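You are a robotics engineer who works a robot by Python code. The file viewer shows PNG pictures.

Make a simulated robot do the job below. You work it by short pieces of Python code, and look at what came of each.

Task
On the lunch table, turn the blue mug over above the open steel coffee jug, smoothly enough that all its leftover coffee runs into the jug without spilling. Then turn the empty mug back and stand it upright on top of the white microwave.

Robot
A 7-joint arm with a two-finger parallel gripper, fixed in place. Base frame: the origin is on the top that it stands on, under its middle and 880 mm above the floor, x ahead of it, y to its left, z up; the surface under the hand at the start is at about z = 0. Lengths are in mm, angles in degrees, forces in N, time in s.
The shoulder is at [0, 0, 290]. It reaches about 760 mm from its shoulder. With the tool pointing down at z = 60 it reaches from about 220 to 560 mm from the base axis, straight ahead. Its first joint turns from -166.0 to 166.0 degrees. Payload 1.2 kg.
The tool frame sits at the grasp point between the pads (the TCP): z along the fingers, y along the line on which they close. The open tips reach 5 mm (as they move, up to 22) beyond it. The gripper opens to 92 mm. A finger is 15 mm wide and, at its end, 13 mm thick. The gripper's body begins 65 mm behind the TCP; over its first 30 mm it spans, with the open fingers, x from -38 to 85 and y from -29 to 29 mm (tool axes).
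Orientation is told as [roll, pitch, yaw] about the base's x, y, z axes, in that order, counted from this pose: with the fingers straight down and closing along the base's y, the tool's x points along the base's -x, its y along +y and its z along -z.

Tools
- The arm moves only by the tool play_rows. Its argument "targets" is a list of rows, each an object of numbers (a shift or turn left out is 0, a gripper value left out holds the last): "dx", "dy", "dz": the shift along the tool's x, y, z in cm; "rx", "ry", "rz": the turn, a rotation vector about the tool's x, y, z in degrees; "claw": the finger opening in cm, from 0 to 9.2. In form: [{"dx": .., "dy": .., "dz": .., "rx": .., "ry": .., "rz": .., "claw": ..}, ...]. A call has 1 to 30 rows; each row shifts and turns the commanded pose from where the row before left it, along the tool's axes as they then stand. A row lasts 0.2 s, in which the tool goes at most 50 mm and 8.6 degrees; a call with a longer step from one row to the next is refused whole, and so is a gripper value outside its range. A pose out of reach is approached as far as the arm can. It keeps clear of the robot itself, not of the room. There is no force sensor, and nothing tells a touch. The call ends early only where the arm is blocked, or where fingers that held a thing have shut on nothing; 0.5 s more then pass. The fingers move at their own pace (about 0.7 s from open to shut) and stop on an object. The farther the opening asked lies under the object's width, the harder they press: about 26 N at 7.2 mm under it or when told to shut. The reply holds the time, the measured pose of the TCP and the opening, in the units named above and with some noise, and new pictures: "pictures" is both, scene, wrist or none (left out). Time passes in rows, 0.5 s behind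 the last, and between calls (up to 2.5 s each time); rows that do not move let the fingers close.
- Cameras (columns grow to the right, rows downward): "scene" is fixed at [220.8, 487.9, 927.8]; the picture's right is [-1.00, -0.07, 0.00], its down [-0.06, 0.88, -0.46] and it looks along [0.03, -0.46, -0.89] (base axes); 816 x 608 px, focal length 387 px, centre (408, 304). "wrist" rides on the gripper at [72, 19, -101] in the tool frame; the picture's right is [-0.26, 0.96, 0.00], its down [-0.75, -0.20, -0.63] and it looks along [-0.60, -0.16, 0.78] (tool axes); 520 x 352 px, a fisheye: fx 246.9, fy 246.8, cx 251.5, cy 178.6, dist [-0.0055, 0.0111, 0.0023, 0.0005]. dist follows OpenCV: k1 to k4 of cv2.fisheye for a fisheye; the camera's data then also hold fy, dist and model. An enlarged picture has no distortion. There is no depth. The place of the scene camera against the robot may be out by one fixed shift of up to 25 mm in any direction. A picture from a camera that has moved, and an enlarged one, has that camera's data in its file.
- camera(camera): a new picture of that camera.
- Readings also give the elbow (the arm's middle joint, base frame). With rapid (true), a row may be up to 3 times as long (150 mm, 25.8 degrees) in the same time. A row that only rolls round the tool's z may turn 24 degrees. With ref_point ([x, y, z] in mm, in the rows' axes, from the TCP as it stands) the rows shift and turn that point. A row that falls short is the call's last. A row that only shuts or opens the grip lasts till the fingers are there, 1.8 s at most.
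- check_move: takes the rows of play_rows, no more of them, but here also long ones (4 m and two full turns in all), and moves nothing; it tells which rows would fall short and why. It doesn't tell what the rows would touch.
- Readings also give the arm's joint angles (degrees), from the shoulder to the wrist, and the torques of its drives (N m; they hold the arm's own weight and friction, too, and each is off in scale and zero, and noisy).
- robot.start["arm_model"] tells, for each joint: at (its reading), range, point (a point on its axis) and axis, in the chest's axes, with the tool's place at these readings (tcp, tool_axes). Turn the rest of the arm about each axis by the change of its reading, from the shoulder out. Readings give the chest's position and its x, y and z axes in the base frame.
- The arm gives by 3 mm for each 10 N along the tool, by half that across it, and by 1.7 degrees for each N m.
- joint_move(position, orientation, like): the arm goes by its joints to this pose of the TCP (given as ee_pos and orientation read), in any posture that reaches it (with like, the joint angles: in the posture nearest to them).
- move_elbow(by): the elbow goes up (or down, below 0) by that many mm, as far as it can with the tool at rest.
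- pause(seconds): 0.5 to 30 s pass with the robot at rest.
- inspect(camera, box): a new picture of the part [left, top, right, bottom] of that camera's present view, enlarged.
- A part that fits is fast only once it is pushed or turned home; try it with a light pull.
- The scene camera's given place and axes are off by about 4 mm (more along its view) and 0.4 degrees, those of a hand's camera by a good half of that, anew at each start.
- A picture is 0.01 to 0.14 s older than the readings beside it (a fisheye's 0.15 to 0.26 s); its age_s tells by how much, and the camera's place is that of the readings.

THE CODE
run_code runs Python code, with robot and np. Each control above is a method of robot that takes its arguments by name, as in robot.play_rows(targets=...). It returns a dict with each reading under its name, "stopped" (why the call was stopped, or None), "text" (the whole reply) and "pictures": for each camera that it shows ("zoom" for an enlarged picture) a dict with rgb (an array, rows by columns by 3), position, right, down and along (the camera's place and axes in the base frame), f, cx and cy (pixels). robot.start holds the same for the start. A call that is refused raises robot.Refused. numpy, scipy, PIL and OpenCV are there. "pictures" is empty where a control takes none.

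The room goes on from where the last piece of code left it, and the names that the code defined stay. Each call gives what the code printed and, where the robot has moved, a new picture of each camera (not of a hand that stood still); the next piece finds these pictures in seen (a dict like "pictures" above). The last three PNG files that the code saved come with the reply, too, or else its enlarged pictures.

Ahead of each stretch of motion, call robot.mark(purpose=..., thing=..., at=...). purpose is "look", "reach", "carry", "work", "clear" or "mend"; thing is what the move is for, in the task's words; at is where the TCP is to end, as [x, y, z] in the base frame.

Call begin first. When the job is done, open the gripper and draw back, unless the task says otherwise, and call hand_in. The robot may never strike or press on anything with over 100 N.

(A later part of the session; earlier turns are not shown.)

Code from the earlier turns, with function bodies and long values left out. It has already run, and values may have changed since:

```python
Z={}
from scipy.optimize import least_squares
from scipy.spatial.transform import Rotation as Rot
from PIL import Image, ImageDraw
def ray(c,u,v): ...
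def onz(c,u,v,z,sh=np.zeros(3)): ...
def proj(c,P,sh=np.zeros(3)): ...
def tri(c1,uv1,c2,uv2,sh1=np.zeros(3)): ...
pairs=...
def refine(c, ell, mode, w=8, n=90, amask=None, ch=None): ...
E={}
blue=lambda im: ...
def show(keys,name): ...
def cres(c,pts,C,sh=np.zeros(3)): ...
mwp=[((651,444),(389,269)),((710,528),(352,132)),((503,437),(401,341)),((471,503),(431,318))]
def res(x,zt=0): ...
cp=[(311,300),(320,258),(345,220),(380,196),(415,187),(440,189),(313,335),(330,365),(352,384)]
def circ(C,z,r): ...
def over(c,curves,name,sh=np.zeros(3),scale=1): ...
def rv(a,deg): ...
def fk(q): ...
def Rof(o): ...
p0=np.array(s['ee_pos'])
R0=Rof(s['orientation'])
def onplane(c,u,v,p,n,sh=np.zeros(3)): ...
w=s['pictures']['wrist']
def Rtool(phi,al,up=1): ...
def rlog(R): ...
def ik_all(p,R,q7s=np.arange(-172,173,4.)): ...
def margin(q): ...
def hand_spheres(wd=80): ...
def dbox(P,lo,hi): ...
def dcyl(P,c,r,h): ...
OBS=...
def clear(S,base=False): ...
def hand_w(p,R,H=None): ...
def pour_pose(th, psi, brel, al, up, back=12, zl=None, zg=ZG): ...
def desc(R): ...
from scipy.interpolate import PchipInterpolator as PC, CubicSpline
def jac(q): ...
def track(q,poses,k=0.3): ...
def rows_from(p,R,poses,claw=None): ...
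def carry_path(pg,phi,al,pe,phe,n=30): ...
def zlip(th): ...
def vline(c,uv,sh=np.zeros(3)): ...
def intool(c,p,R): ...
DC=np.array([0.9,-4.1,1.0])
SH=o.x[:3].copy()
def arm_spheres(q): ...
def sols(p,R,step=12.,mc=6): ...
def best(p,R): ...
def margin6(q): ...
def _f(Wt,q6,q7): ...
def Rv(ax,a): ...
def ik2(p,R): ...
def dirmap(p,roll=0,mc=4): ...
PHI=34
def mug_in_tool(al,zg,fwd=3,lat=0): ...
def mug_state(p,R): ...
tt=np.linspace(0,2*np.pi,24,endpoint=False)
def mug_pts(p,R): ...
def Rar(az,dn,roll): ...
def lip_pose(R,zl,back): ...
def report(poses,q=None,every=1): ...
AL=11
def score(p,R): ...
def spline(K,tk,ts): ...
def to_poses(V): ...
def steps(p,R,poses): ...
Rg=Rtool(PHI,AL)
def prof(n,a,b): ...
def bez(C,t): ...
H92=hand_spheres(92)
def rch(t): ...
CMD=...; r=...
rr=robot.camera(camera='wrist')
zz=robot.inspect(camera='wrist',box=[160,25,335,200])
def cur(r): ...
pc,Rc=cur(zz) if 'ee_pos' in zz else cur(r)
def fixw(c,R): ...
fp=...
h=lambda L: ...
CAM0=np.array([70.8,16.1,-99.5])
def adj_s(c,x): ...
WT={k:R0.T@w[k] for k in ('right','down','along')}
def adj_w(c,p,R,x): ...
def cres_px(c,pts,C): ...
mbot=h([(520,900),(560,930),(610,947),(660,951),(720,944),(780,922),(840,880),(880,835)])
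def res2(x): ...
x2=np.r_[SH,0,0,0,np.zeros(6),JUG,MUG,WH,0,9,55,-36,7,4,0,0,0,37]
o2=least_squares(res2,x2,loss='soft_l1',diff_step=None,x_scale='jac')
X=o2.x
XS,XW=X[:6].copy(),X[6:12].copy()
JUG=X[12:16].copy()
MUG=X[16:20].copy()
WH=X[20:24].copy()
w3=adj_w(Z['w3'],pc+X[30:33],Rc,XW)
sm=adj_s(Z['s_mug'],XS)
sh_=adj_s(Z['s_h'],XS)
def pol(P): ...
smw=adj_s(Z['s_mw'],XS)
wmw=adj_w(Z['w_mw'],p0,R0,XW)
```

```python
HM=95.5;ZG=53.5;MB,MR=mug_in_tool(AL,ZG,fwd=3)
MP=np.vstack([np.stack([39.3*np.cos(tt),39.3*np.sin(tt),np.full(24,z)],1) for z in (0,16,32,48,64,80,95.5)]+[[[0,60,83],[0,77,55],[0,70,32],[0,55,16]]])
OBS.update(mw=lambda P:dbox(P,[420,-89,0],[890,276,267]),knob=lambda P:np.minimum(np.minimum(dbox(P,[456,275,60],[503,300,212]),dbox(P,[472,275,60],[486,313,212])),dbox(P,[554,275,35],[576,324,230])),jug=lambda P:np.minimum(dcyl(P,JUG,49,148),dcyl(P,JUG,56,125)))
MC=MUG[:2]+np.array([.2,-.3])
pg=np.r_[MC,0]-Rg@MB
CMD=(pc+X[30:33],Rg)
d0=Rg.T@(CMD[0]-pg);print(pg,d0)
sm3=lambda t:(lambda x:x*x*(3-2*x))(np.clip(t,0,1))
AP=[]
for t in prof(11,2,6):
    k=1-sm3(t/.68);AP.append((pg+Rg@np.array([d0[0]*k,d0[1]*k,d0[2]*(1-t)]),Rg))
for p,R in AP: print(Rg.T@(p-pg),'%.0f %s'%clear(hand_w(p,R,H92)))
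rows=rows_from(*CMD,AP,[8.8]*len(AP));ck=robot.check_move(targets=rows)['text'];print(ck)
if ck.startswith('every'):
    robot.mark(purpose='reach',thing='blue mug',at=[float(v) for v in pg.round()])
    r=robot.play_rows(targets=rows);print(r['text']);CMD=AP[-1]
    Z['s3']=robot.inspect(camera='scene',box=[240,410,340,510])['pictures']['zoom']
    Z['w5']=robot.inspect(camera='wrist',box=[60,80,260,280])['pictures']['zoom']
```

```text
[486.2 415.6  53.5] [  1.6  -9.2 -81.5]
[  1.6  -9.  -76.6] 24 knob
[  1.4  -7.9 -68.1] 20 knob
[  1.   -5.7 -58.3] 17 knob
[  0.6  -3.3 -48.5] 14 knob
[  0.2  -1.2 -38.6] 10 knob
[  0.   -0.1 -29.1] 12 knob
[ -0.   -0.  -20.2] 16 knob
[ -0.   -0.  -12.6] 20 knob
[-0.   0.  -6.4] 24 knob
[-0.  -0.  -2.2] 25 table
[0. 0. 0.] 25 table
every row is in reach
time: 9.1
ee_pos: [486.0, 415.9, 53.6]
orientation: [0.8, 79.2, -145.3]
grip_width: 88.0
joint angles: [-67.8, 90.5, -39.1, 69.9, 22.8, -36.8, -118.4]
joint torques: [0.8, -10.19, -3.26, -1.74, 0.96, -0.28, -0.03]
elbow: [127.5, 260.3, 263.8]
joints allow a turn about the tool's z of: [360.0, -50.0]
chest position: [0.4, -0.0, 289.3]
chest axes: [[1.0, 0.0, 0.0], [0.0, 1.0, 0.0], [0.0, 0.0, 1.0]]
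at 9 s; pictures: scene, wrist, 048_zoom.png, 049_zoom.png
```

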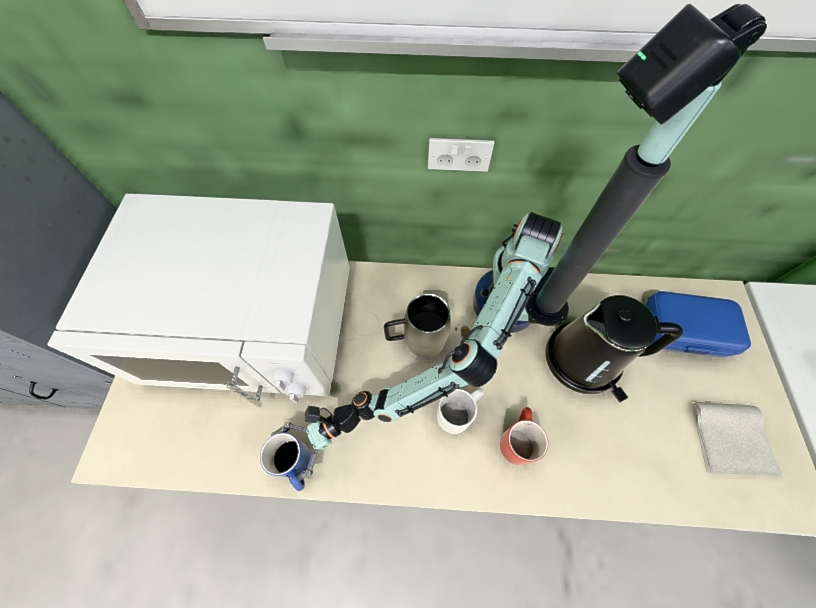

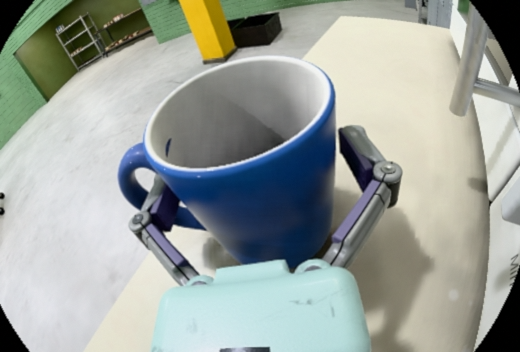

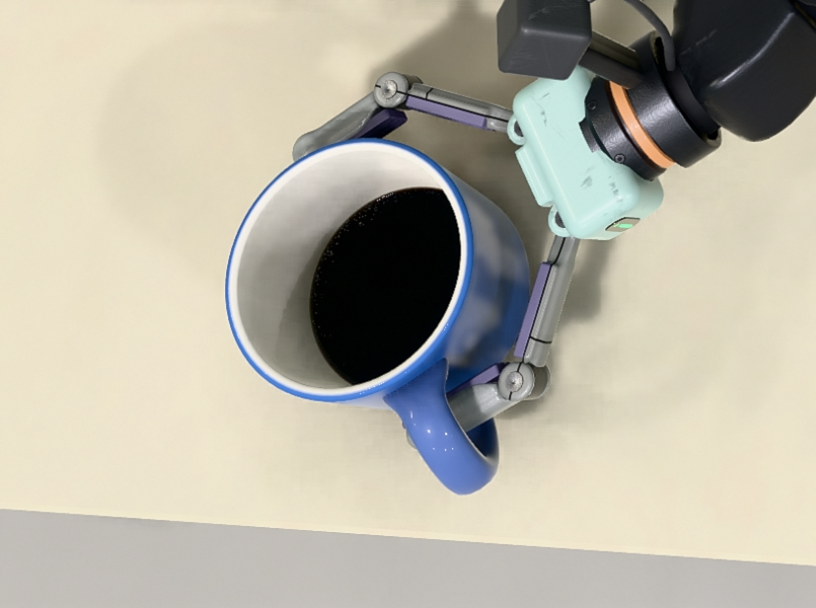

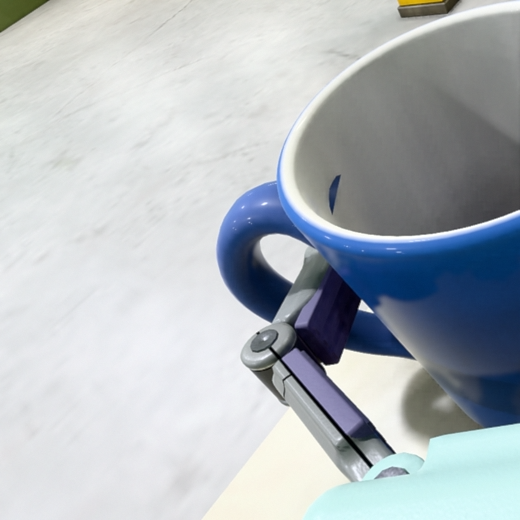

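```python
def rim_in_tool(show_=None):
    z=robot.inspect(camera='wrist',box=[130,20,350,220])['pictures']['zoom']
    c=adj_w(z,np.zeros(3),np.eye(3),XW)
    t=np.linspace(0,2*np.pi,361)
    def ring(x):
        A=Rot.from_rotvec(np.radians([0,x[3],x[4]])).as_matrix()@MR
        return MB+MR@[0,0,94.9]+x[:3]+38.1*(np.outer(np.cos(t),A[:,0])+np.outer(np.sin(t),A[:,1]))
    q0_=proj(c,ring(np.zeros(5)));cen=q0_.mean(0)
    pts=refine(c,q0_[::12],'up',9,ch=blue,amask=lambda p:p[1]>cen[1]-45-(p[0]-cen[0])*.3)
    def rs(x):
        q=proj(c,ring(x));i=np.linalg.norm(pts[:,None]-(q[None,:-1]+q[None,1:])/2,axis=2).argmin(1);tg=q[i+1]-q[i];tg/=np.linalg.norm(tg,axis=1)[:,None];d=pts-q[i]
        return np.r_[d[:,0]*tg[:,1]-d[:,1]*tg[:,0],x[3:]*.3]
    o=least_squares(rs,np.zeros(5),loss='soft_l1')
    if show_: over(c,[ring(o.x)[::3]],show_)
    return o.x,round(float(np.sqrt((o.fun**2).mean())),2)
print('before',rim_in_tool())
r=robot.play_rows(targets=[{'claw':6.5}]);print(r['text'])
RIM0=rim_in_tool('a.png');print('after',RIM0)
```

```text
before (array([-0.2, -0.3,  2.5, -0.1,  0. ]), 0.31)
time: 9.8
ee_pos: [486.3, 415.9, 53.8]
orientation: [1.0, 79.1, -145.2]
grip_width: 77.9
joint angles: [-67.8, 90.5, -39.1, 69.9, 22.8, -36.8, -118.4]
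joint torques: [0.25, -10.05, -2.76, -1.38, 0.97, -0.34, 0.05]
elbow: [127.5, 260.3, 263.8]
joints allow a turn about the tool's z of: [360.0, -50.0]
chest position: [0.4, -0.0, 289.3]
chest axes: [[1.0, 0.0, 0.0], [0.0, 1.0, 0.0], [0.0, 0.0, 1.0]]
after (array([-0.4,  0.1,  0.9, -0.9,  0.2]), 0.24)
at 10 s; pictures: scene, wrist, a.png
```

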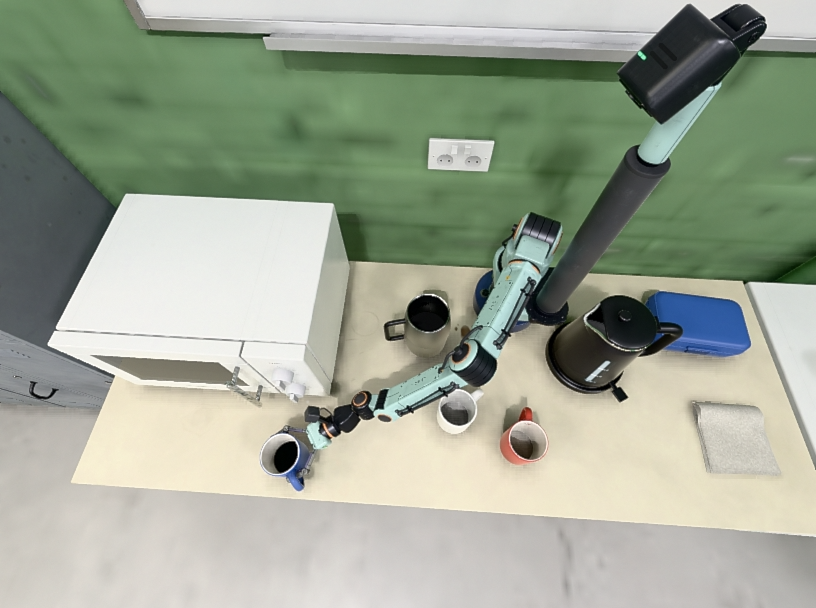

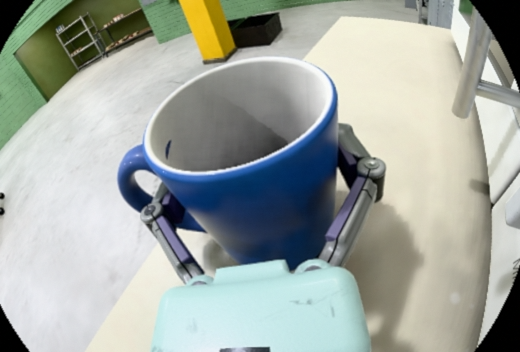

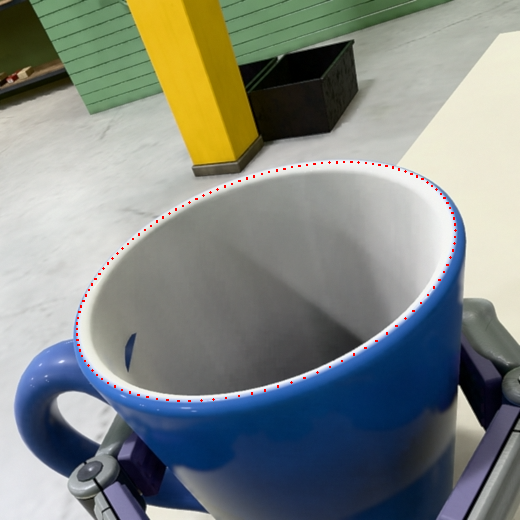

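```python
def make_pour(k0,n=30):
    # az,dn,roll,lip height over rim,back
    PK=[(-61,38,55,55,19),(-65,37,80,33,13),(-69,35.5,100,23,12),(-73,33.5,120,19,13),(-77,30.5,148,18,20),(-80,28,177,18,29)]
    K=[list(k0)]+[[*lip_pose(Rar(*k[:3]),JUG[2]+k[3],k[4]),*k[:3]] for k in PK]
    return spline(K,[0,1.4,2.35,3.25,4.05,4.9,6],np.linspace(0,6,n+1)[1:])
CK=[(*pg,PHI,AL,0),(pg[0]-9,pg[1]-3,88,PHI-1,AL,0),(420,378,155,19,14,0),(352,310,200,-7,24,0),(303,240,222,-33,33,4),(266,186,226,-54,38,18)]
VC=spline(CK,[0,1.0,2.1,3.1,4.1,5.6],np.linspace(0,5.6,29)[1:]);CP=to_poses(VC)
VP=make_pour(VC[-1]);PP=to_poses(VP)
print(steps(*CMD,CP+PP).max(0))
report(CP+PP,np.array(r['joint angles']),every=2)
Pp=np.array([CMD[0]]*2+[p for p,_ in CP]+[CP[-1][0]]);print('acc',np.linalg.norm(np.diff(Pp,2,axis=0),axis=1).max()/.04,VC[:4])
print(robot.check_move(targets=rows_from(*CMD,CP))['text'])
print(robot.check_move(targets=rows_from(*CMD,(CP+PP)[1::2]))['text'])
```

```text
[21.7  8. ]
1 [486. 416.  55.] az 34 dn 11 th 0 lip [241. 284. -50.] [ -63   86  -29   70   22  -40 -130] m32 c16 | hand 27 table mug 2 table
3 [484. 415.  68.] az 34 dn 11 th 0 lip [239. 284. -38.] [ -62   83  -27   73   21  -41 -133] m35 c17 | hand 32 knob mug 14 table
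5 [477. 413.  88.] az 33 dn 11 th 0 lip [302. 319. -17.] [ -62   78  -24   78   22  -42 -136] m36 c17 | hand 29 knob mug 34 table
7 [462. 405. 112.] az 30 dn 11 th 0 lip [289. 307.   7.] [ -61   70  -16   85   28  -42 -139] m33 c18 | hand 24 knob mug 53 knob
9 [440. 392. 137.] az 25 dn 12 th 1 lip [268. 293.  31.] [ -61   63  -10   92   38  -39 -136] m36 c18 | hand 29 knob mug 46 knob
11 [413. 372. 161.] az 17 dn 15 th 4 lip [245. 271.  53.] [ -59   57    1   98   52  -32 -133] m32 c20 | hand 31 knob mug 45 knob
13 [385. 347. 180.] az 7 dn 19 th 8 lip [220. 239.  70.] [ -64   51    2  103   59  -18 -127] m25 c15 | hand 28 mw mug 39 mw
15 [358. 317. 197.] az -4 dn 23 th 12 lip [196. 201.  83.] [ -65   46    5  105   65   -4 -124] m19 c13 | hand 54 mw mug 31 mw
17 [335. 288. 209.] az -15 dn 27 th 16 lip [174. 161.  92.] [ -67   42    5  105   68   10 -121] m16 c11 | hand 81 mw mug 40 mw
19 [316. 260. 218.] az -26 dn 31 th 20 lip [151. 121.  97.] [ -65   40    9  105   73   20 -118] m11 c13 | hand 76 mw mug 57 mw
21 [299. 234. 223.] az -35 dn 34 th 23 lip [126.  83. 100.] [ -67   38    5  106   72   30 -112] m12 c10 | hand 82 jug mug 73 jug
23 [284. 212. 226.] az -44 dn 36 th 26 lip [99. 51. 99.] [ -68   36    3  107   72   38 -104] m12 c9 | hand 68 jug mug 56 jug
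25 [273. 196. 226.] az -50 dn 37 th 29 lip [75. 30. 97.] [-69  35   1 108  72  42 -96] m12 c9 | hand 61 jug mug 44 jug
27 [267. 187. 226.] az -54 dn 38 th 31 lip [61. 20. 95.] [-68  34   1 108  72  45 -91] m12 c10 | hand 57 jug mug 39 jug
29 [266. 185. 225.] az -54 dn 38 th 32 lip [56. 18. 94.] [-67  34   3 108  73  45 -89] m11 c11 | hand 56 jug mug 38 jug
31 [265. 181. 221.] az -56 dn 38 th 37 lip [41. 15. 85.] [-65  35   5 108  74  45 -79] m10 c13 | hand 47 jug mug 38 jug
33 [263. 173. 216.] az -58 dn 38 th 45 lip [24. 13. 71.] [-69  35  -2 110  68  48 -62] m16 c9 | hand 35 jug mug 35 jug
35 [263. 163. 210.] az -61 dn 38 th 56 lip [14. 13. 55.] [-66  35  -1 111  68  48 -46] m16 c12 | hand 24 jug mug 30 jug
37 [265. 151. 208.] az -63 dn 38 th 65 lip [11. 10. 43.] [-66  35  -2 112  67  48 -33] m17 c13 | hand 18 jug mug 25 jug
39 [266. 139. 207.] az -64 dn 37 th 73 lip [12.  6. 35.] [-66  35  -4 114  65  48 -21] m19 c12 | hand 15 jug mug 24 jug
41 [265. 129. 207.] az -66 dn 37 th 80 lip [12.  3. 30.] [-65  34  -4 115  65  48 -12] m19 c14 | hand 14 jug mug 24 jug
43 [262. 121. 208.] az -68 dn 36 th 87 lip [12.  2. 25.] [-67  34  -7 116  63  49  -1] m21 c11 | hand 15 jug mug 24 jug
45 [257. 114. 211.] az -70 dn 35 th 94 lip [12.  1. 22.] [-63  34  -2 117  68  49   7] m16 c16 | hand 18 jug mug 22 jug
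47 [251. 108. 213.] az -72 dn 34 th 102 lip [12. -1. 20.] [-61  34   0 117  70  50  18] m14 c18 | hand 22 jug mug 20 jug
49 [244. 102. 217.] az -74 dn 33 th 111 lip [13. -3. 19.] [-66  34  -5 118  68  52  30] m16 c13 | hand 28 jug mug 19 jug
51 [236.  98. 219.] az -76 dn 32 th 121 lip [15. -7. 18.] [-66  34  -4 119  70  54  43] m14 c13 | hand 36 jug mug 18 jug
53 [227.  94. 221.] az -77 dn 30 th 131 lip [ 16. -14.  18.] [-65  34  -3 119  73  56  58] m11 c13 | hand 45 jug mug 18 jug
55 [219.  90. 222.] az -79 dn 29 th 138 lip [ 13. -22.  18.] [-68  35  -6 120  71  58  74] m13 c10 | hand 54 jug mug 18 jug
57 [214.  88. 221.] az -80 dn 28 th 141 lip [  8. -27.  18.] [-64  35   0 121  75  58  84] m9 c15 | hand 54 jug mug 18 jug
58 [213.  87. 221.] az -80 dn 28 th 141 lip [  7. -28.  18.] [-63  35   1 121  76  58  85] m8 c15 | hand 54 jug mug 18 jug
acc 79.12092538707422 [[486.2 415.7  55.3  34.1  11.   -0. ]
 [485.7 415.8  60.2  34.1  11.   -0. ]
 [484.4 415.4  67.6  34.1  11.   -0. ]
 [481.7 414.5  77.1  33.7  11.   -0. ]]
every row is in reach
every row is in reach
at 10 s; pictures: scene, wrist
```

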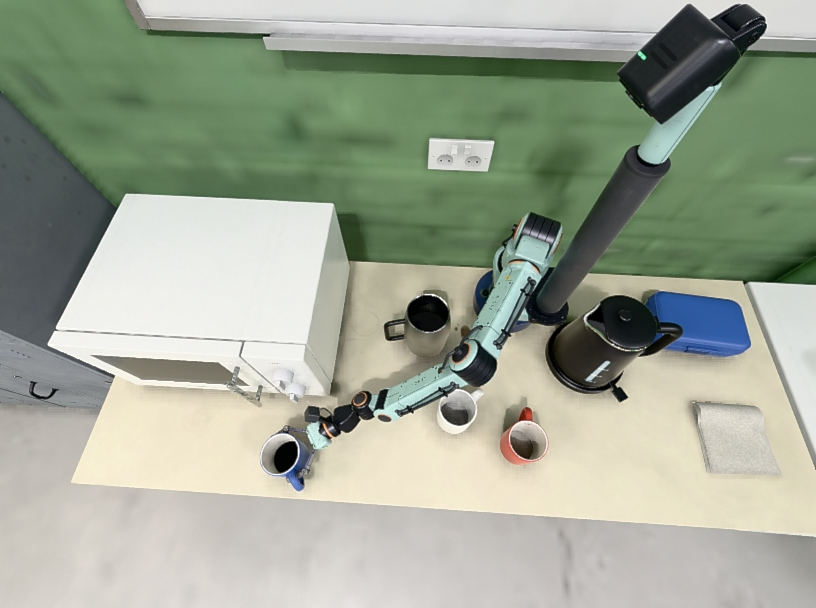

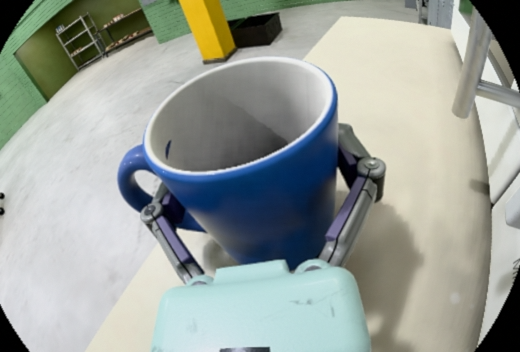

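```python
robot.mark(purpose='carry',thing='blue mug',at=[float(v) for v in CP[-1][0].round()])
r=robot.play_rows(targets=rows_from(*CMD,CP));print(r['text'],r['stopped']);CMD=CP[-1]
pc2,Rc2=cur(r);print('meas-cmd',pc2-CMD[0],np.degrees(rlog(CMD[1].T@Rc2)))
print(rim_in_tool('a.png'))
Z['w6']=robot.inspect(camera='wrist',box=[280,40,480,240])['pictures']['zoom']
over(adj_w(Z['w6'],pc2,Rc2,XW),[circ(JUG,JUG[2],JUG[3])],'b.png',scale=2)
Z['s6']=robot.inspect(camera='scene',box=[340,250,520,400])['pictures']['zoom'];Image.fromarray(Z['s6']['rgb']).save('c.png')
```

```text
time: 15.8
ee_pos: [265.8, 187.2, 224.9]
orientation: [-21.2, 48.6, 98.6]
grip_width: 77.9
joint angles: [-71.1, 33.9, -3.1, 108.8, 68.8, 46.2, -89.4]
joint torques: [0.86, -8.84, -0.77, -1.98, 1.28, -0.27, 0.09]
elbow: [61.1, 176.3, 512.1]
joints allow a turn about the tool's z of: [260.0, -70.0]
chest position: [0.4, -0.0, 289.3]
chest axes: [[1.0, 0.0, 0.0], [0.0, 1.0, 0.0], [0.0, 0.0, 1.0]] None
meas-cmd [-0.2  1.2 -1.1] [-0.1 -0.  -0.3]
(array([-0.5,  0.1,  1. , -0.9,  0.2]), 0.23)
at 16 s; pictures: scene, wrist, a.png, b.png, c.png
```

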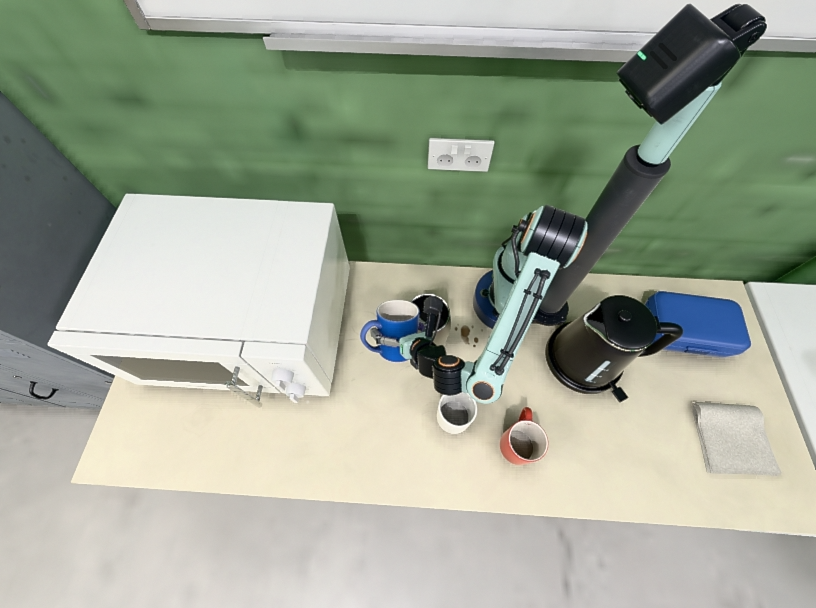

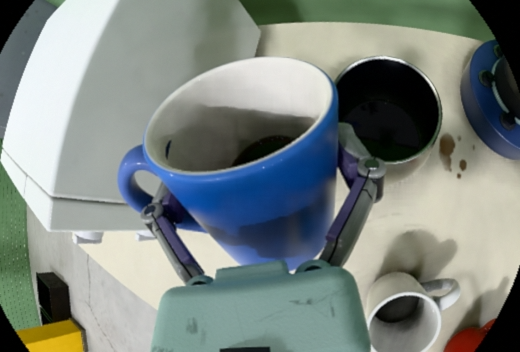

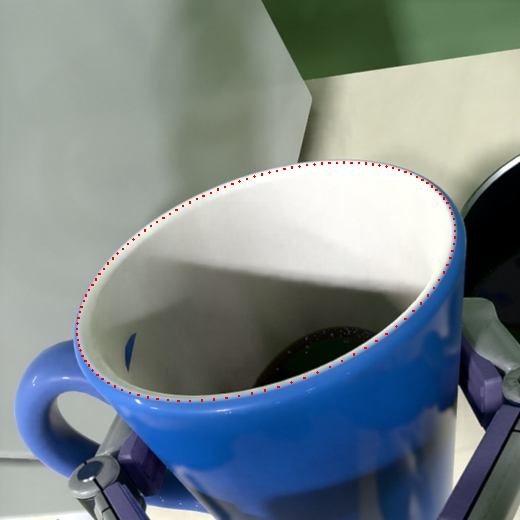

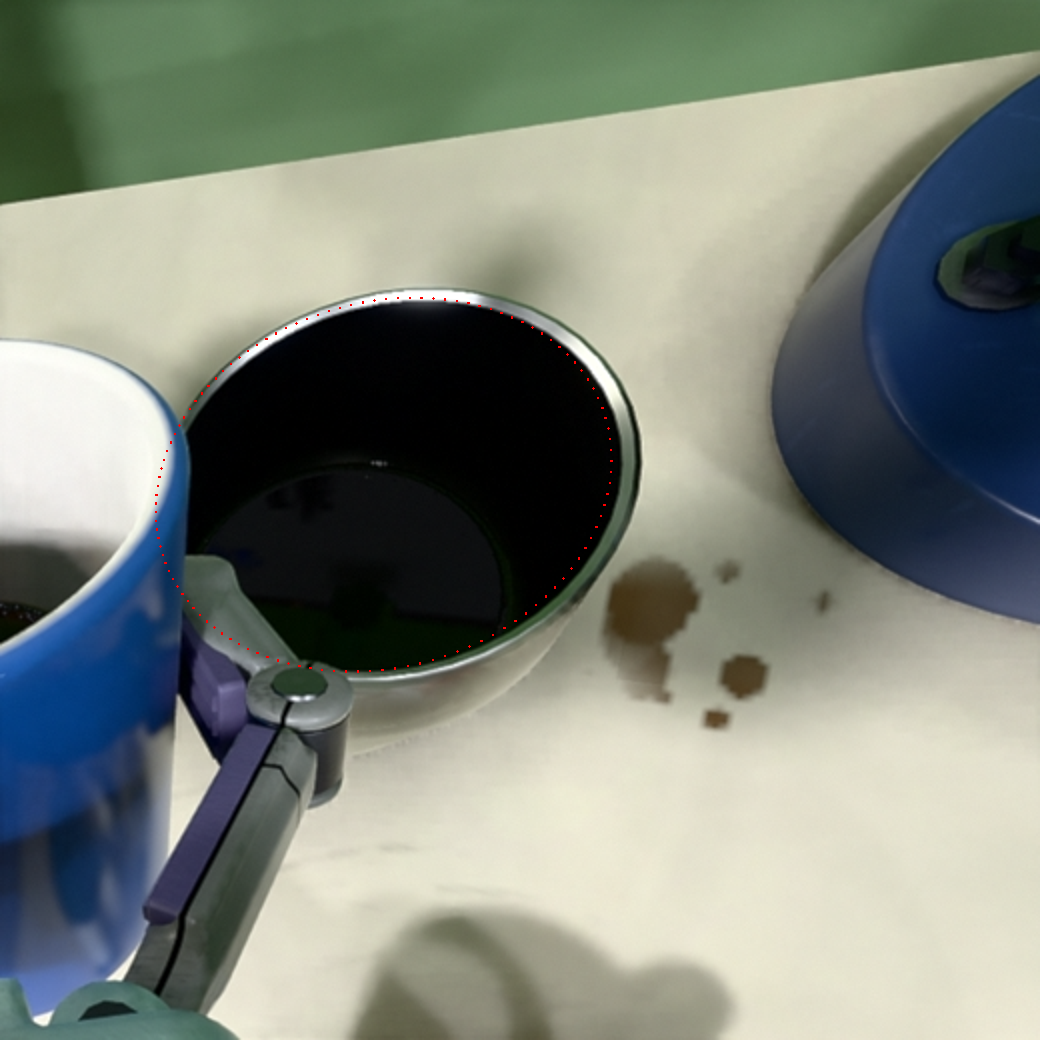

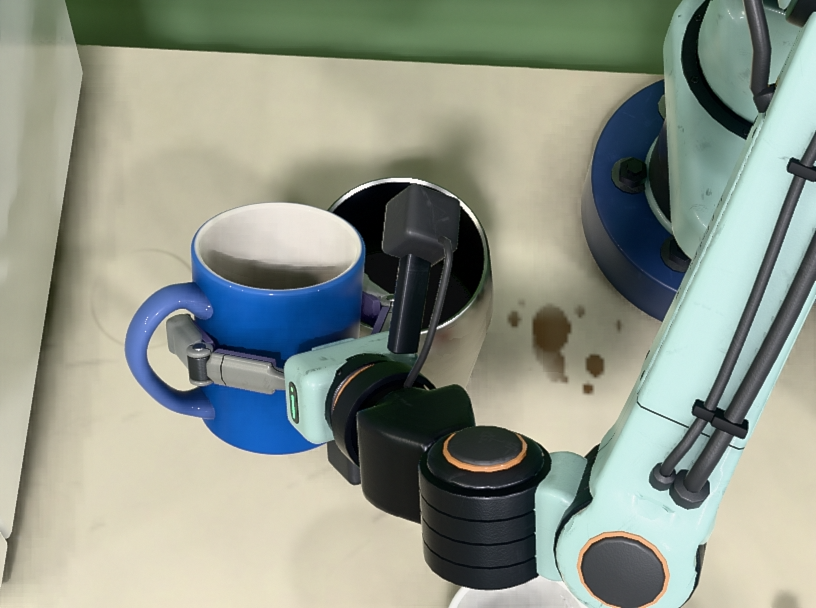

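```python
w6=adj_w(Z['w6'],pc2,Rc2,XW)
jp=h([(190,430),(240,369),(320,321),(420,302),(500,314),(570,353),(610,410),(621,470),(607,535),(565,595),(510,635),(440,662),(370,672)])
oo=least_squares(lambda x:cres_px(w6,jp,[x[0],x[1],x[2],45.0]),JUG[:3]);print(oo.x,oo.fun)
JUG[:2]=oo.x[:2]-(pc2-CMD[0])[:2]*.7;JUG[2]=148.5;print(JUG)
def make_pour(k0,dne=28,n=30):
    PK=[(-61,38,55,55,19),(-65,37,80,33,13),(-69,35.5,100,23,12),(-73,33,120,19,13),(-77,(33+dne)/2-.3,148,18,21),(-80,dne,177,18,31)]
    K=[list(k0)]+[[*lip_pose(Rar(*k[:3]),JUG[2]+k[3],k[4]),*k[:3]] for k in PK]
    return spline(K,[0,1.3,2.2,3.15,4.0,4.9,6],np.linspace(0,6,n+1)[1:])
for dne in (28,25,22,19):
    VP=make_pour(VC[-1],dne);PP=to_poses(VP);print(dne,steps(*CMD,PP).max(0),mug_state(*PP[-1])[2].round(),robot.check_move(targets=rows_from(*CMD,PP))['text'])
Z['w7']=robot.inspect(camera='wrist',box=[0,90,170,260])['pictures']['zoom']
```

```text
[204.1 113.6 146.1] [ 0.1 -0.3 -0.6 -0.2  0.2  0.4  0.8  0.4 -0.9 -1.3 -0.4  0.7  0.9]
[204.2 112.8 148.5  45.3]
28 [6.6 8.6] 141.0 every row is in reach
25 [6.6 8.6] 144.0 every row is in reach
22 [6.6 8.6] 147.0 every row is in reach
19 [6.6 8.6] 150.0 every row is in reach
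at 16 s; pictures: scene, wrist, 067_zoom.png
```

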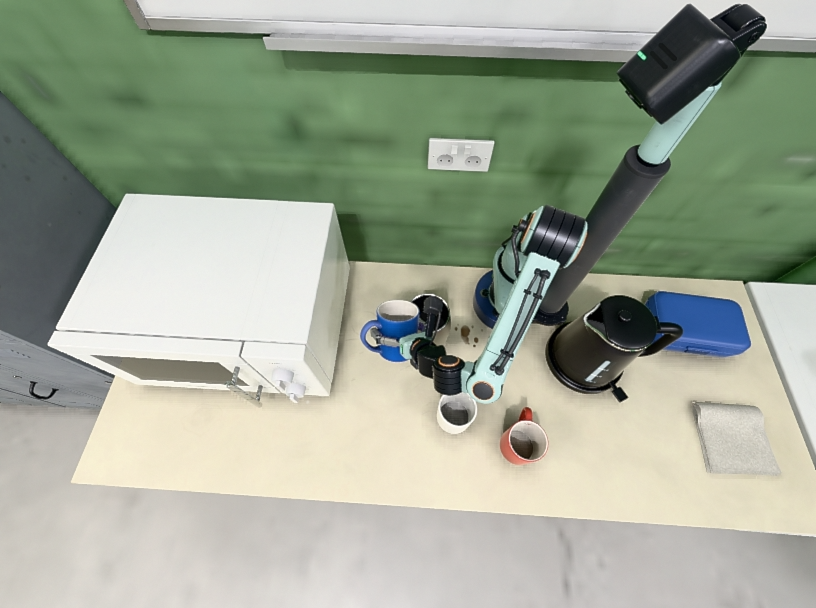

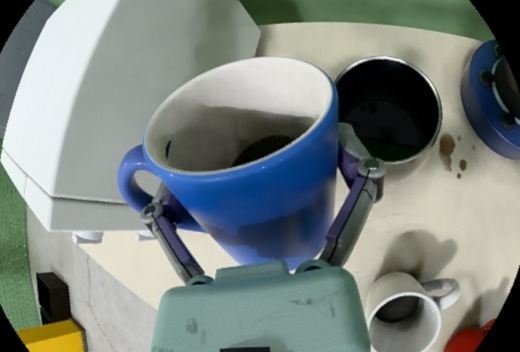

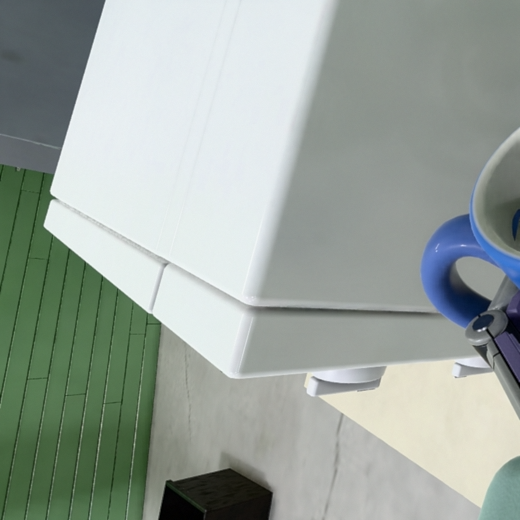

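```python
w7=adj_w(Z['w7'],pc2,Rc2,XW)
for a,b in [((651,444),(230,376)),((503,437),(152,313)),((509,401),(166,263)),((657,406),(248,305)),((52,409),(44,228)),((70,375),(53,197))]:
    print(tri(smw,a,w7,b))
print(tri(wmw,(389,269),w7,(230,376)),tri(wmw,(401,341),w7,(152,313)),tri(wmw,(374,345),w7,(166,263)))
def make_pour(k0,dne=28,n=30,be=27):
    PK=[(-61,38,55,55,19),(-65,37,80,33,13),(-69,35.5,100,23,12),(-73,32.5,120,19,13),(-76,(32.5+dne)/2,147,18,19),(-78,dne,176,17,be)]
    K=[list(k0)]+[[*lip_pose(Rar(*k[:3]),JUG[2]+k[3],k[4]),*k[:3]] for k in PK]
    return spline(K,[0,1.28,2.13,3.05,3.9,4.8,6],np.linspace(0,6,n+1)[1:])
for dne in (21,18,16,14):
    VP=make_pour(VC[-1],dne);PP=to_poses(VP);print(dne,steps(*CMD,PP).max(0).tolist(),mug_state(*PP[-1])[2].round(),robot.check_move(targets=rows_from(*CMD,PP))['text'])
VP=make_pour(VC[-1],18);PP=to_poses(VP);print(steps(*CMD,PP)[:,1])
report(PP,np.array(r['joint angles']),2)
QK=[tuple(VP[-1]),(238,108,240,-68,35,105),(280,140,290,-50,46,42),(345,160,345,-33,42,10),(440,170,375,-14,25,0),(515,170,355,0,AL,0)]
QP=to_poses(spline(QK,[0,1.9,3.2,4.2,5.2,6.5],np.linspace(0,6.5,16)[1:]))
print(robot.check_move(targets=rows_from(*CMD,PP[1::2]+QP))['text'])
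```

```text
(array([422.1, 273.5, 264. ]), np.float64(2.1411845033813073))
(array([534.2, 274.2, 262.7]), np.float64(3.138308179576524))
(array([536.9, 246.2, 262.3]), np.float64(1.511967734809745))
(array([422.9, 243.8, 264.3]), np.float64(1.2472757086898227))
(array([883. , 274. , 261.7]), np.float64(2.99576317096312))
(array([883.9, 244.6, 261.1]), np.float64(4.936889707111919))
(array([426.1, 274.8, 262.8]), np.float64(1.957900928547037)) (array([541.7, 275.1, 261.5]), np.float64(1.3640711884818437)) (array([540.3, 246.4, 261.8]), np.float64(0.8773325080517056))
21 [7.017325273920257, 8.755755568767324] 148.0 every row is in reach
18 [7.0199914529862495, 8.755758264136809] 151.0 every row is in reach
16 [7.020462306714565, 8.755660482796259] 153.0 every row is in reach
14 [7.022294354411526, 8.75567178347841] 155.0 every row is in reach
[1.7 4.5 6.6 8.  8.8 8.7 8.1 7.2 6.4 5.8 5.4 5.1 4.9 4.8 4.8 5.  5.1 5.3 5.6 5.9 6.2 6.5 6.8 7.1 7.3 7.1 6.4 5.2 3.5 1.3]
1 [266. 185. 225.] az -54 dn 38 th 32 lip [58. 19. 92.] [-68  34   0 108  71  46 -88] m13 c9 | hand 56 jug mug 39 jug
3 [264. 180. 221.] az -56 dn 38 th 38 lip [40. 15. 83.] [-69  34  -1 109  70  47 -76] m14 c8 | hand 46 jug mug 39 jug
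5 [262. 171. 215.] az -59 dn 38 th 48 lip [22. 14. 67.] [-68  35  -1 110  69  48 -59] m15 c10 | hand 33 jug mug 34 jug
7 [261. 158. 210.] az -62 dn 38 th 59 lip [12. 12. 51.] [-65  35   1 112  69  48 -41] m15 c13 | hand 23 jug mug 29 jug
9 [263. 144. 208.] az -64 dn 37 th 69 lip [11.  8. 39.] [-65  35  -2 114  67  48 -27] m17 c13 | hand 17 jug mug 25 jug
11 [264. 132. 208.] az -65 dn 37 th 77 lip [12.  4. 32.] [-65  34  -3 115  65  48 -16] m19 c13 | hand 15 jug mug 25 jug
13 [262. 124. 209.] az -67 dn 36 th 84 lip [12.  2. 27.] [-63  34  -1 116  67  48  -6] m17 c16 | hand 16 jug mug 25 jug
15 [258. 117. 211.] az -69 dn 36 th 91 lip [12.  1. 23.] [-58  34   5 116  71  48   2] m13 c21 | hand 18 jug mug 25 jug
17 [252. 111. 213.] az -71 dn 35 th 98 lip [12.  0. 21.] [-64  34  -3 117  68  50  12] m16 c15 | hand 21 jug mug 22 jug
19 [246. 105. 216.] az -73 dn 33 th 106 lip [13. -2. 19.] [-64  34  -3 118  69  51  22] m15 c14 | hand 25 jug mug 21 jug
21 [238. 101. 219.] az -74 dn 30 th 115 lip [14. -4. 18.] [-63  35   0 118  74  52  33] m10 c16 | hand 31 jug mug 20 jug
23 [229.  99. 222.] az -75 dn 27 th 126 lip [15. -7. 18.] [-68  37  -4 118  75  55  45] m9 c10 | hand 39 jug mug 19 jug
25 [221.  98. 223.] az -77 dn 23 th 137 lip [ 17. -13.  18.] [-73  39  -9 118  75  58  58] m9 c3 | hand 47 jug mug 19 jug
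27 [214.  98. 222.] az -77 dn 20 th 146 lip [ 15. -20.  18.] [-73  42  -7 118  79  59  70] m5 c3 | hand 48 jug mug 19 jug
29 [210.  98. 220.] az -78 dn 18 th 150 lip [ 10. -25.  17.] [-75  44  -9 117  79  60  78] m5 c0 | hand 46 jug mug 18 jug
30 [209.  98. 220.] az -78 dn 18 th 151 lip [  9. -25.  17.] [-74  44  -8 117  81  60  79] m3 c2 | hand 46 jug mug 18 jug
every row is in reach
at 16 s; pictures: scene, wrist
```

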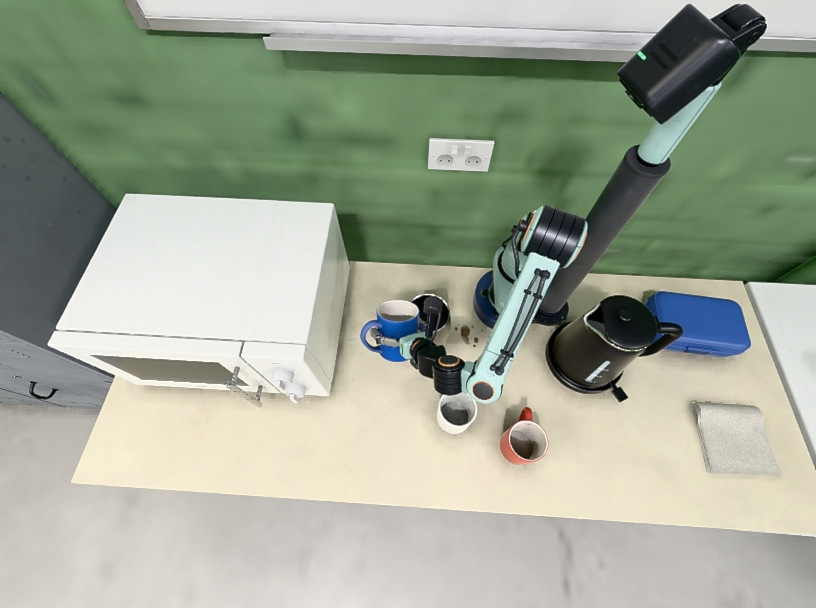

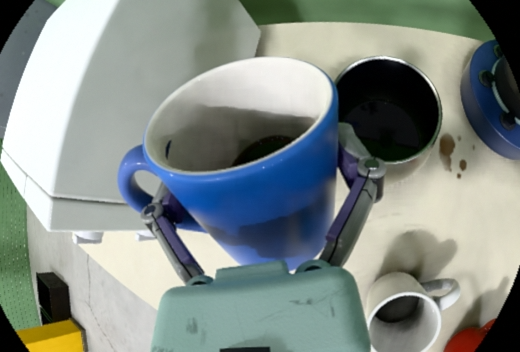

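```python
def make_pour(k0,dne=18,n=30,be=27):
    PK=[(-61,38,55,55,19),(-65,37,80,33,13),(-69,35.5,100,23,12),(-73,32.5,120,19,13),(-76,(32.5+dne)/2,147,18,19),(-78,dne,176,18,be)]
    K=[list(k0)]+[[*lip_pose(Rar(*k[:3]),JUG[2]+k[3],k[4]),*k[:3]] for k in PK]
    return spline(K,[0,1.35,2.2,3.15,4.02,4.88,6],np.linspace(0,6,n+1)[1:])
VP=make_pour(VC[-1]);PP=to_poses(VP);st=steps(*CMD,PP);print(st[:,1])
rows=rows_from(*CMD,PP);ck=robot.check_move(targets=rows)['text'];print(ck)
if ck.startswith('every') and st[:,1].max()<8.58:
    robot.mark(purpose='work',thing='turn the blue mug over above the steel coffee jug',at=[float(v) for v in PP[-1][0].round()])
    r=robot.play_rows(targets=rows,pictures='wrist');print(r['text'],r['stopped']);CMD=PP[-1]
    Image.fromarray(r['pictures']['wrist']['rgb']).resize((1040,704),Image.BICUBIC).save('a.png')
    r=robot.pause(seconds=1.0)
    pc3,Rc3=cur(r);print('meas-cmd',pc3-CMD[0],np.degrees(rlog(CMD[1].T@Rc3)),mug_state(pc3,Rc3)[2])
    print(rim_in_tool('b.png'))
    Image.fromarray(robot.inspect(camera='scene',box=[350,240,520,390])['pictures']['zoom']['rgb']).save('c.png')
```

```text
[1.5 4.  6.  7.4 8.2 8.4 8.1 7.4 6.7 6.1 5.6 5.1 4.8 4.6 4.6 4.7 4.8 5.1 5.4 5.7 6.1 6.6 7.  7.4 7.7 7.7 7.1 5.8 3.9 1.5]
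every row is in reach
time: 22.5
ee_pos: [208.6, 97.7, 220.9]
orientation: [-12.3, -71.5, -64.8]
grip_width: 77.9
joint angles: [-77.2, 44.1, -12.2, 117.7, 77.2, 60.7, 79.9]
joint torques: [0.8, -7.82, -1.12, -0.42, 1.25, -0.21, 0.05]
elbow: [55.4, 217.0, 478.4]
joints allow a turn about the tool's z of: [90.0, -10.0]
chest position: [0.4, -0.0, 289.3]
chest axes: [[1.0, 0.0, 0.0], [0.0, 1.0, 0.0], [0.0, 0.0, 1.0]] None
meas-cmd [-0.4 -0.7 -0.4] [-0.3  0.1 -0.1] 150.65688905732634
(array([-0.5,  0.1,  1. , -0.8,  0.2]), 0.31)
at 23 s; pictures: scene, wrist, a.png, b.png, c.png
```

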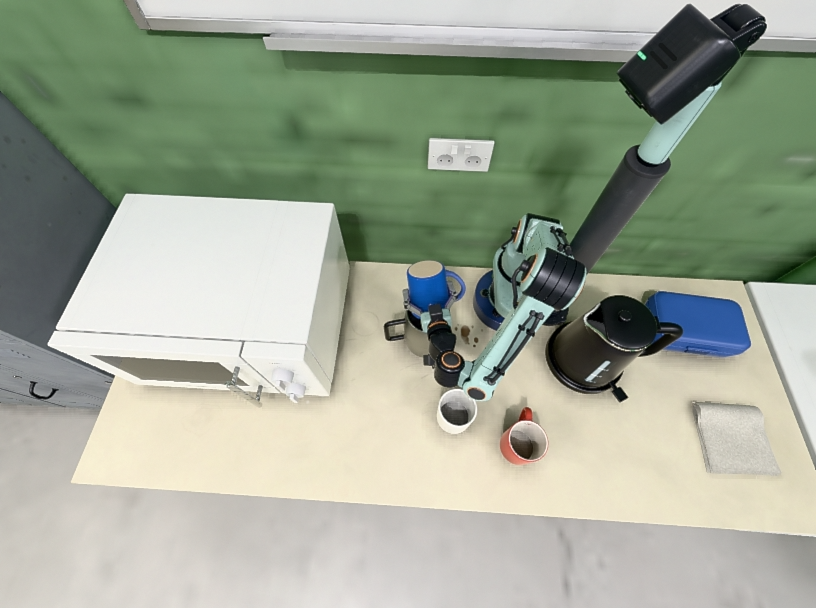

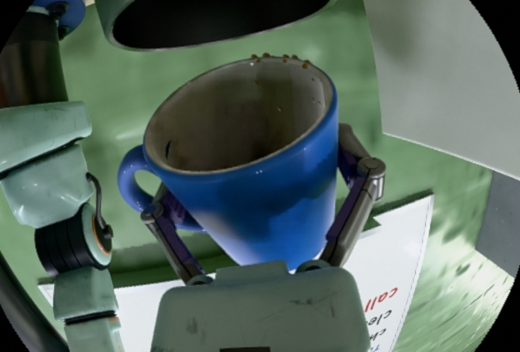

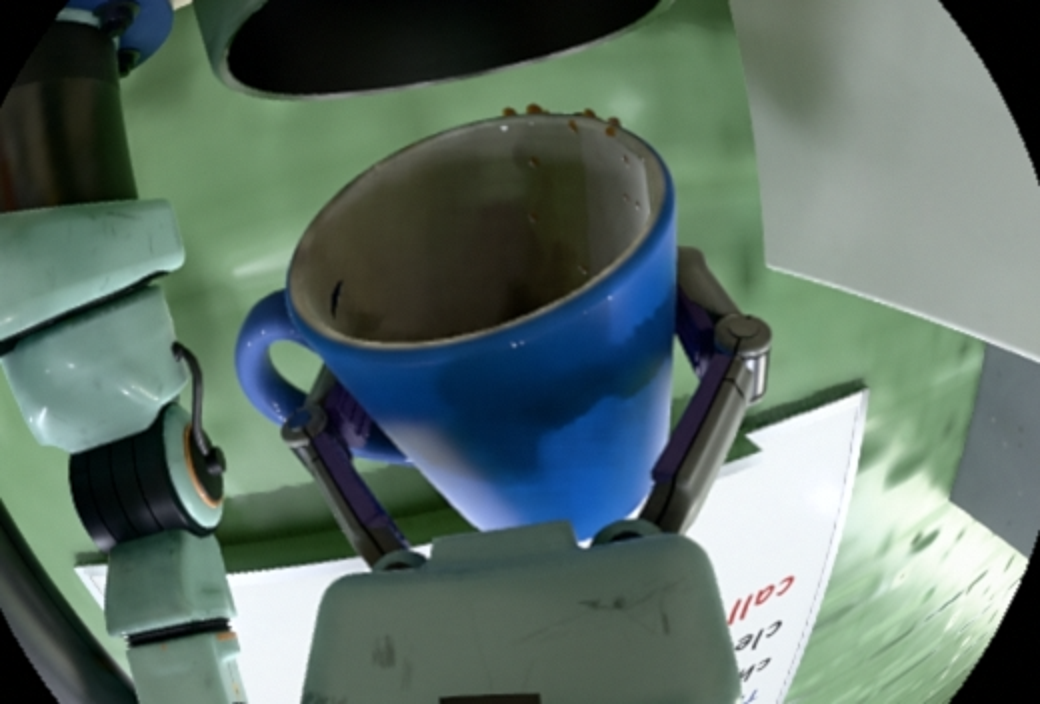

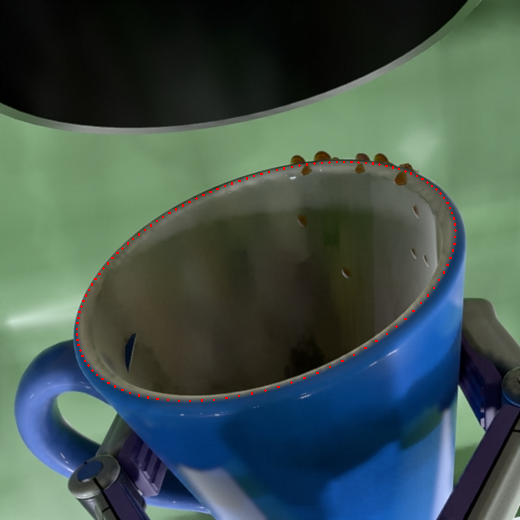

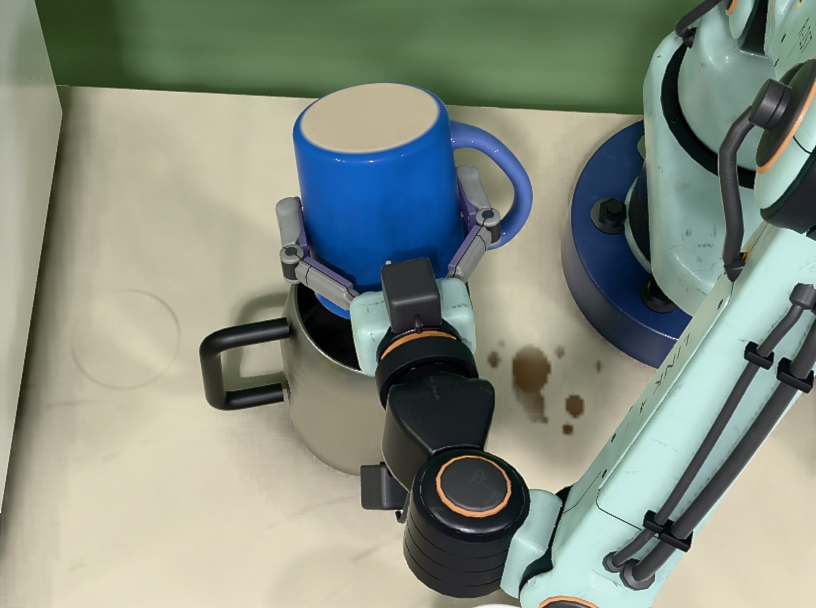

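```python
OBS.update(mw=lambda P:dbox(P,[420,-89,0],[890,276,263.5]))
BK=[(-75,27,140,23,17),(-68,36,90,38,12)]
K=[list(VP[-1])]+[[*lip_pose(Rar(*k[:3]),JUG[2]+k[3],k[4]),*k[:3]] for k in BK]+[[275,165,248,-52,42,18]]
def retime(K,tk,pr,wp=0.25):
    td=np.linspace(tk[0],tk[-1],301);f=CubicSpline(tk,np.array(K,float),bc_type='natural');D=to_poses(f(td));st=steps(*D[0],D[1:])
    cum=np.r_[0,np.cumsum(np.hypot(st[:,0]*wp,st[:,1]))];return f(np.interp(pr*cum[-1],cum,td))
VB=retime(K,[0,36,86,160],prof(24,3,3));BP=to_poses(VB);print(steps(*CMD,BP).max(0))
ZT=263;PLACE=np.array([590,150,ZT+ZG]);AZP=0
K2=[list(VB[-1]),[315,168,305,-40,44,7],[375,168,358,-26,37,1],[470,162,380,-11,22,0],[560,153,362,-1.5,12,0],[*PLACE[:2],PLACE[2]+14,AZP,AL,0]]
VM=retime(K2,[0,70,150,248,340,385],prof(21,4,7));MPth=to_poses(VM);print(steps(*BP[-1],MPth).max(0))
report(BP+MPth,np.array(r['joint angles']),2)
print(robot.check_move(targets=rows_from(*CMD,BP))['text'])
Rp=Rtool(AZP,AL)
print(robot.check_move(targets=rows_from(*CMD,BP[1::2]+MPth[::2]+[(PLACE,Rp),(PLACE-100*Rp[:,2],Rp)]))['text'])
```

```text
[6.3 8. ]
[23.9  5.6]
1 [211.  98. 222.] az -78 dn 19 th 149 lip [ 12. -24.  18.] [-74  43  -8 117  80  59  76] m4 c2 | hand 47 jug mug 19 jug
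3 [217.  97. 225.] az -77 dn 22 th 142 lip [ 17. -17.  20.] [-72  40  -8 118  78  58  64] m6 c4 | hand 51 jug mug 21 jug
5 [226.  98. 227.] az -76 dn 26 th 130 lip [16. -9. 22.] [-71  37  -8 119  75  56  49] m9 c6 | hand 46 jug mug 23 jug
7 [236. 102. 226.] az -74 dn 29 th 118 lip [14. -3. 24.] [-71  35  -9 118  71  55  34] m13 c6 | hand 38 jug mug 25 jug
9 [246. 108. 223.] az -72 dn 32 th 105 lip [12.  1. 27.] [-67  34  -6 117  71  52  19] m13 c11 | hand 31 jug mug 28 jug
11 [255. 116. 221.] az -70 dn 34 th 93 lip [11.  3. 32.] [-62  34   0 116  72  50   3] m12 c16 | hand 27 jug mug 33 jug
13 [263. 125. 220.] az -68 dn 36 th 81 lip [12.  2. 40.] [-68  33  -8 115  65  50 -12] m19 c10 | hand 26 jug mug 36 jug
15 [268. 134. 222.] az -65 dn 38 th 70 lip [16. -1. 52.] [-63  32  -2 114  68  48 -28] m16 c16 | hand 30 jug mug 38 jug
17 [271. 142. 226.] az -62 dn 39 th 59 lip [23. -5. 66.] [-67  31  -7 114  64  48 -44] m20 c11 | hand 38 jug mug 42 jug
19 [273. 150. 233.] az -59 dn 40 th 50 lip [35. -8. 83.] [-61  29   3 113  69  45 -61] m15 c18 | hand 49 jug mug 44 jug
21 [274. 157. 240.] az -55 dn 41 th 41 lip [52. -8. 98.] [-66  27  -2 113  66  45 -77] m18 c13 | hand 63 jug mug 44 jug
23 [275. 164. 246.] az -53 dn 42 th 36 lip [ 70.  -4. 110.] [-69  26  -6 113  64  45 -89] m20 c8 | hand 76 jug mug 45 jug
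25 [278. 165. 253.] az -51 dn 42 th 35 lip [ 81.  -2. 118.] [-59  25   7 112  71  42 -97] m13 c20 | hand 84 jug mug 51 jug
27 [292. 167. 274.] az -47 dn 44 th 34 lip [107.   3. 139.] [ -66   22   -4  111   65   42 -107] m19 c13 | hand 82 mw mug 71 mw
29 [314. 168. 304.] az -40 dn 44 th 34 lip [142.  12. 170.] [ -63   18   -4  108   65   40 -123] m19 c15 | hand 75 mw mug 72 mw
31 [342. 169. 334.] az -33 dn 42 th 31 lip [179.  22. 203.] [ -58   16   -1  105   65   35 -138] m19 c22 | hand 78 mw mug 64 mw
33 [376. 168. 359.] az -26 dn 37 th 26 lip [218.  31. 232.] [ -55   15   -3  103   61   28 -148] m23 c24 | hand 88 mw mug 45 mw
35 [417. 166. 374.] az -19 dn 30 th 19 lip [259.  37. 253.] [ -57   15  -11  104   53   18 -152] m20 c23 | hand 100 mw mug 48 mw
37 [461. 163. 380.] az -12 dn 23 th 12 lip [301.  41. 264.] [ -52   17  -14  104   44    5 -154] m18 c27 | hand 106 mw mug 56 mw
39 [509. 158. 379.] az -6 dn 17 th 6 lip [345.  41. 268.] [ -54   23  -27  102   30   -6 -154] m18 c25 | hand 97 mw mug 59 mw
41 [552. 154. 367.] az -2 dn 13 th 2 lip [386.  40. 259.] [ -59   35  -47   98   13  -13 -148] m24 c20 | hand 77 mw mug 49 mw
43 [579. 151. 344.] az -0 dn 11 th 0 lip [412.  38. 237.] [ -55   42  -47   94    8  -17 -145] m27 c25 | hand 52 mw mug 27 mw
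45 [590. 150. 331.] az -0 dn 11 th 0 lip [423.  37. 224.] [ -51   44  -45   92    9  -19 -145] m27 c28 | hand 38 mw mug 14 mw
every row is in reach
every row is in reach
at 23 s; pictures: scene, wrist
```

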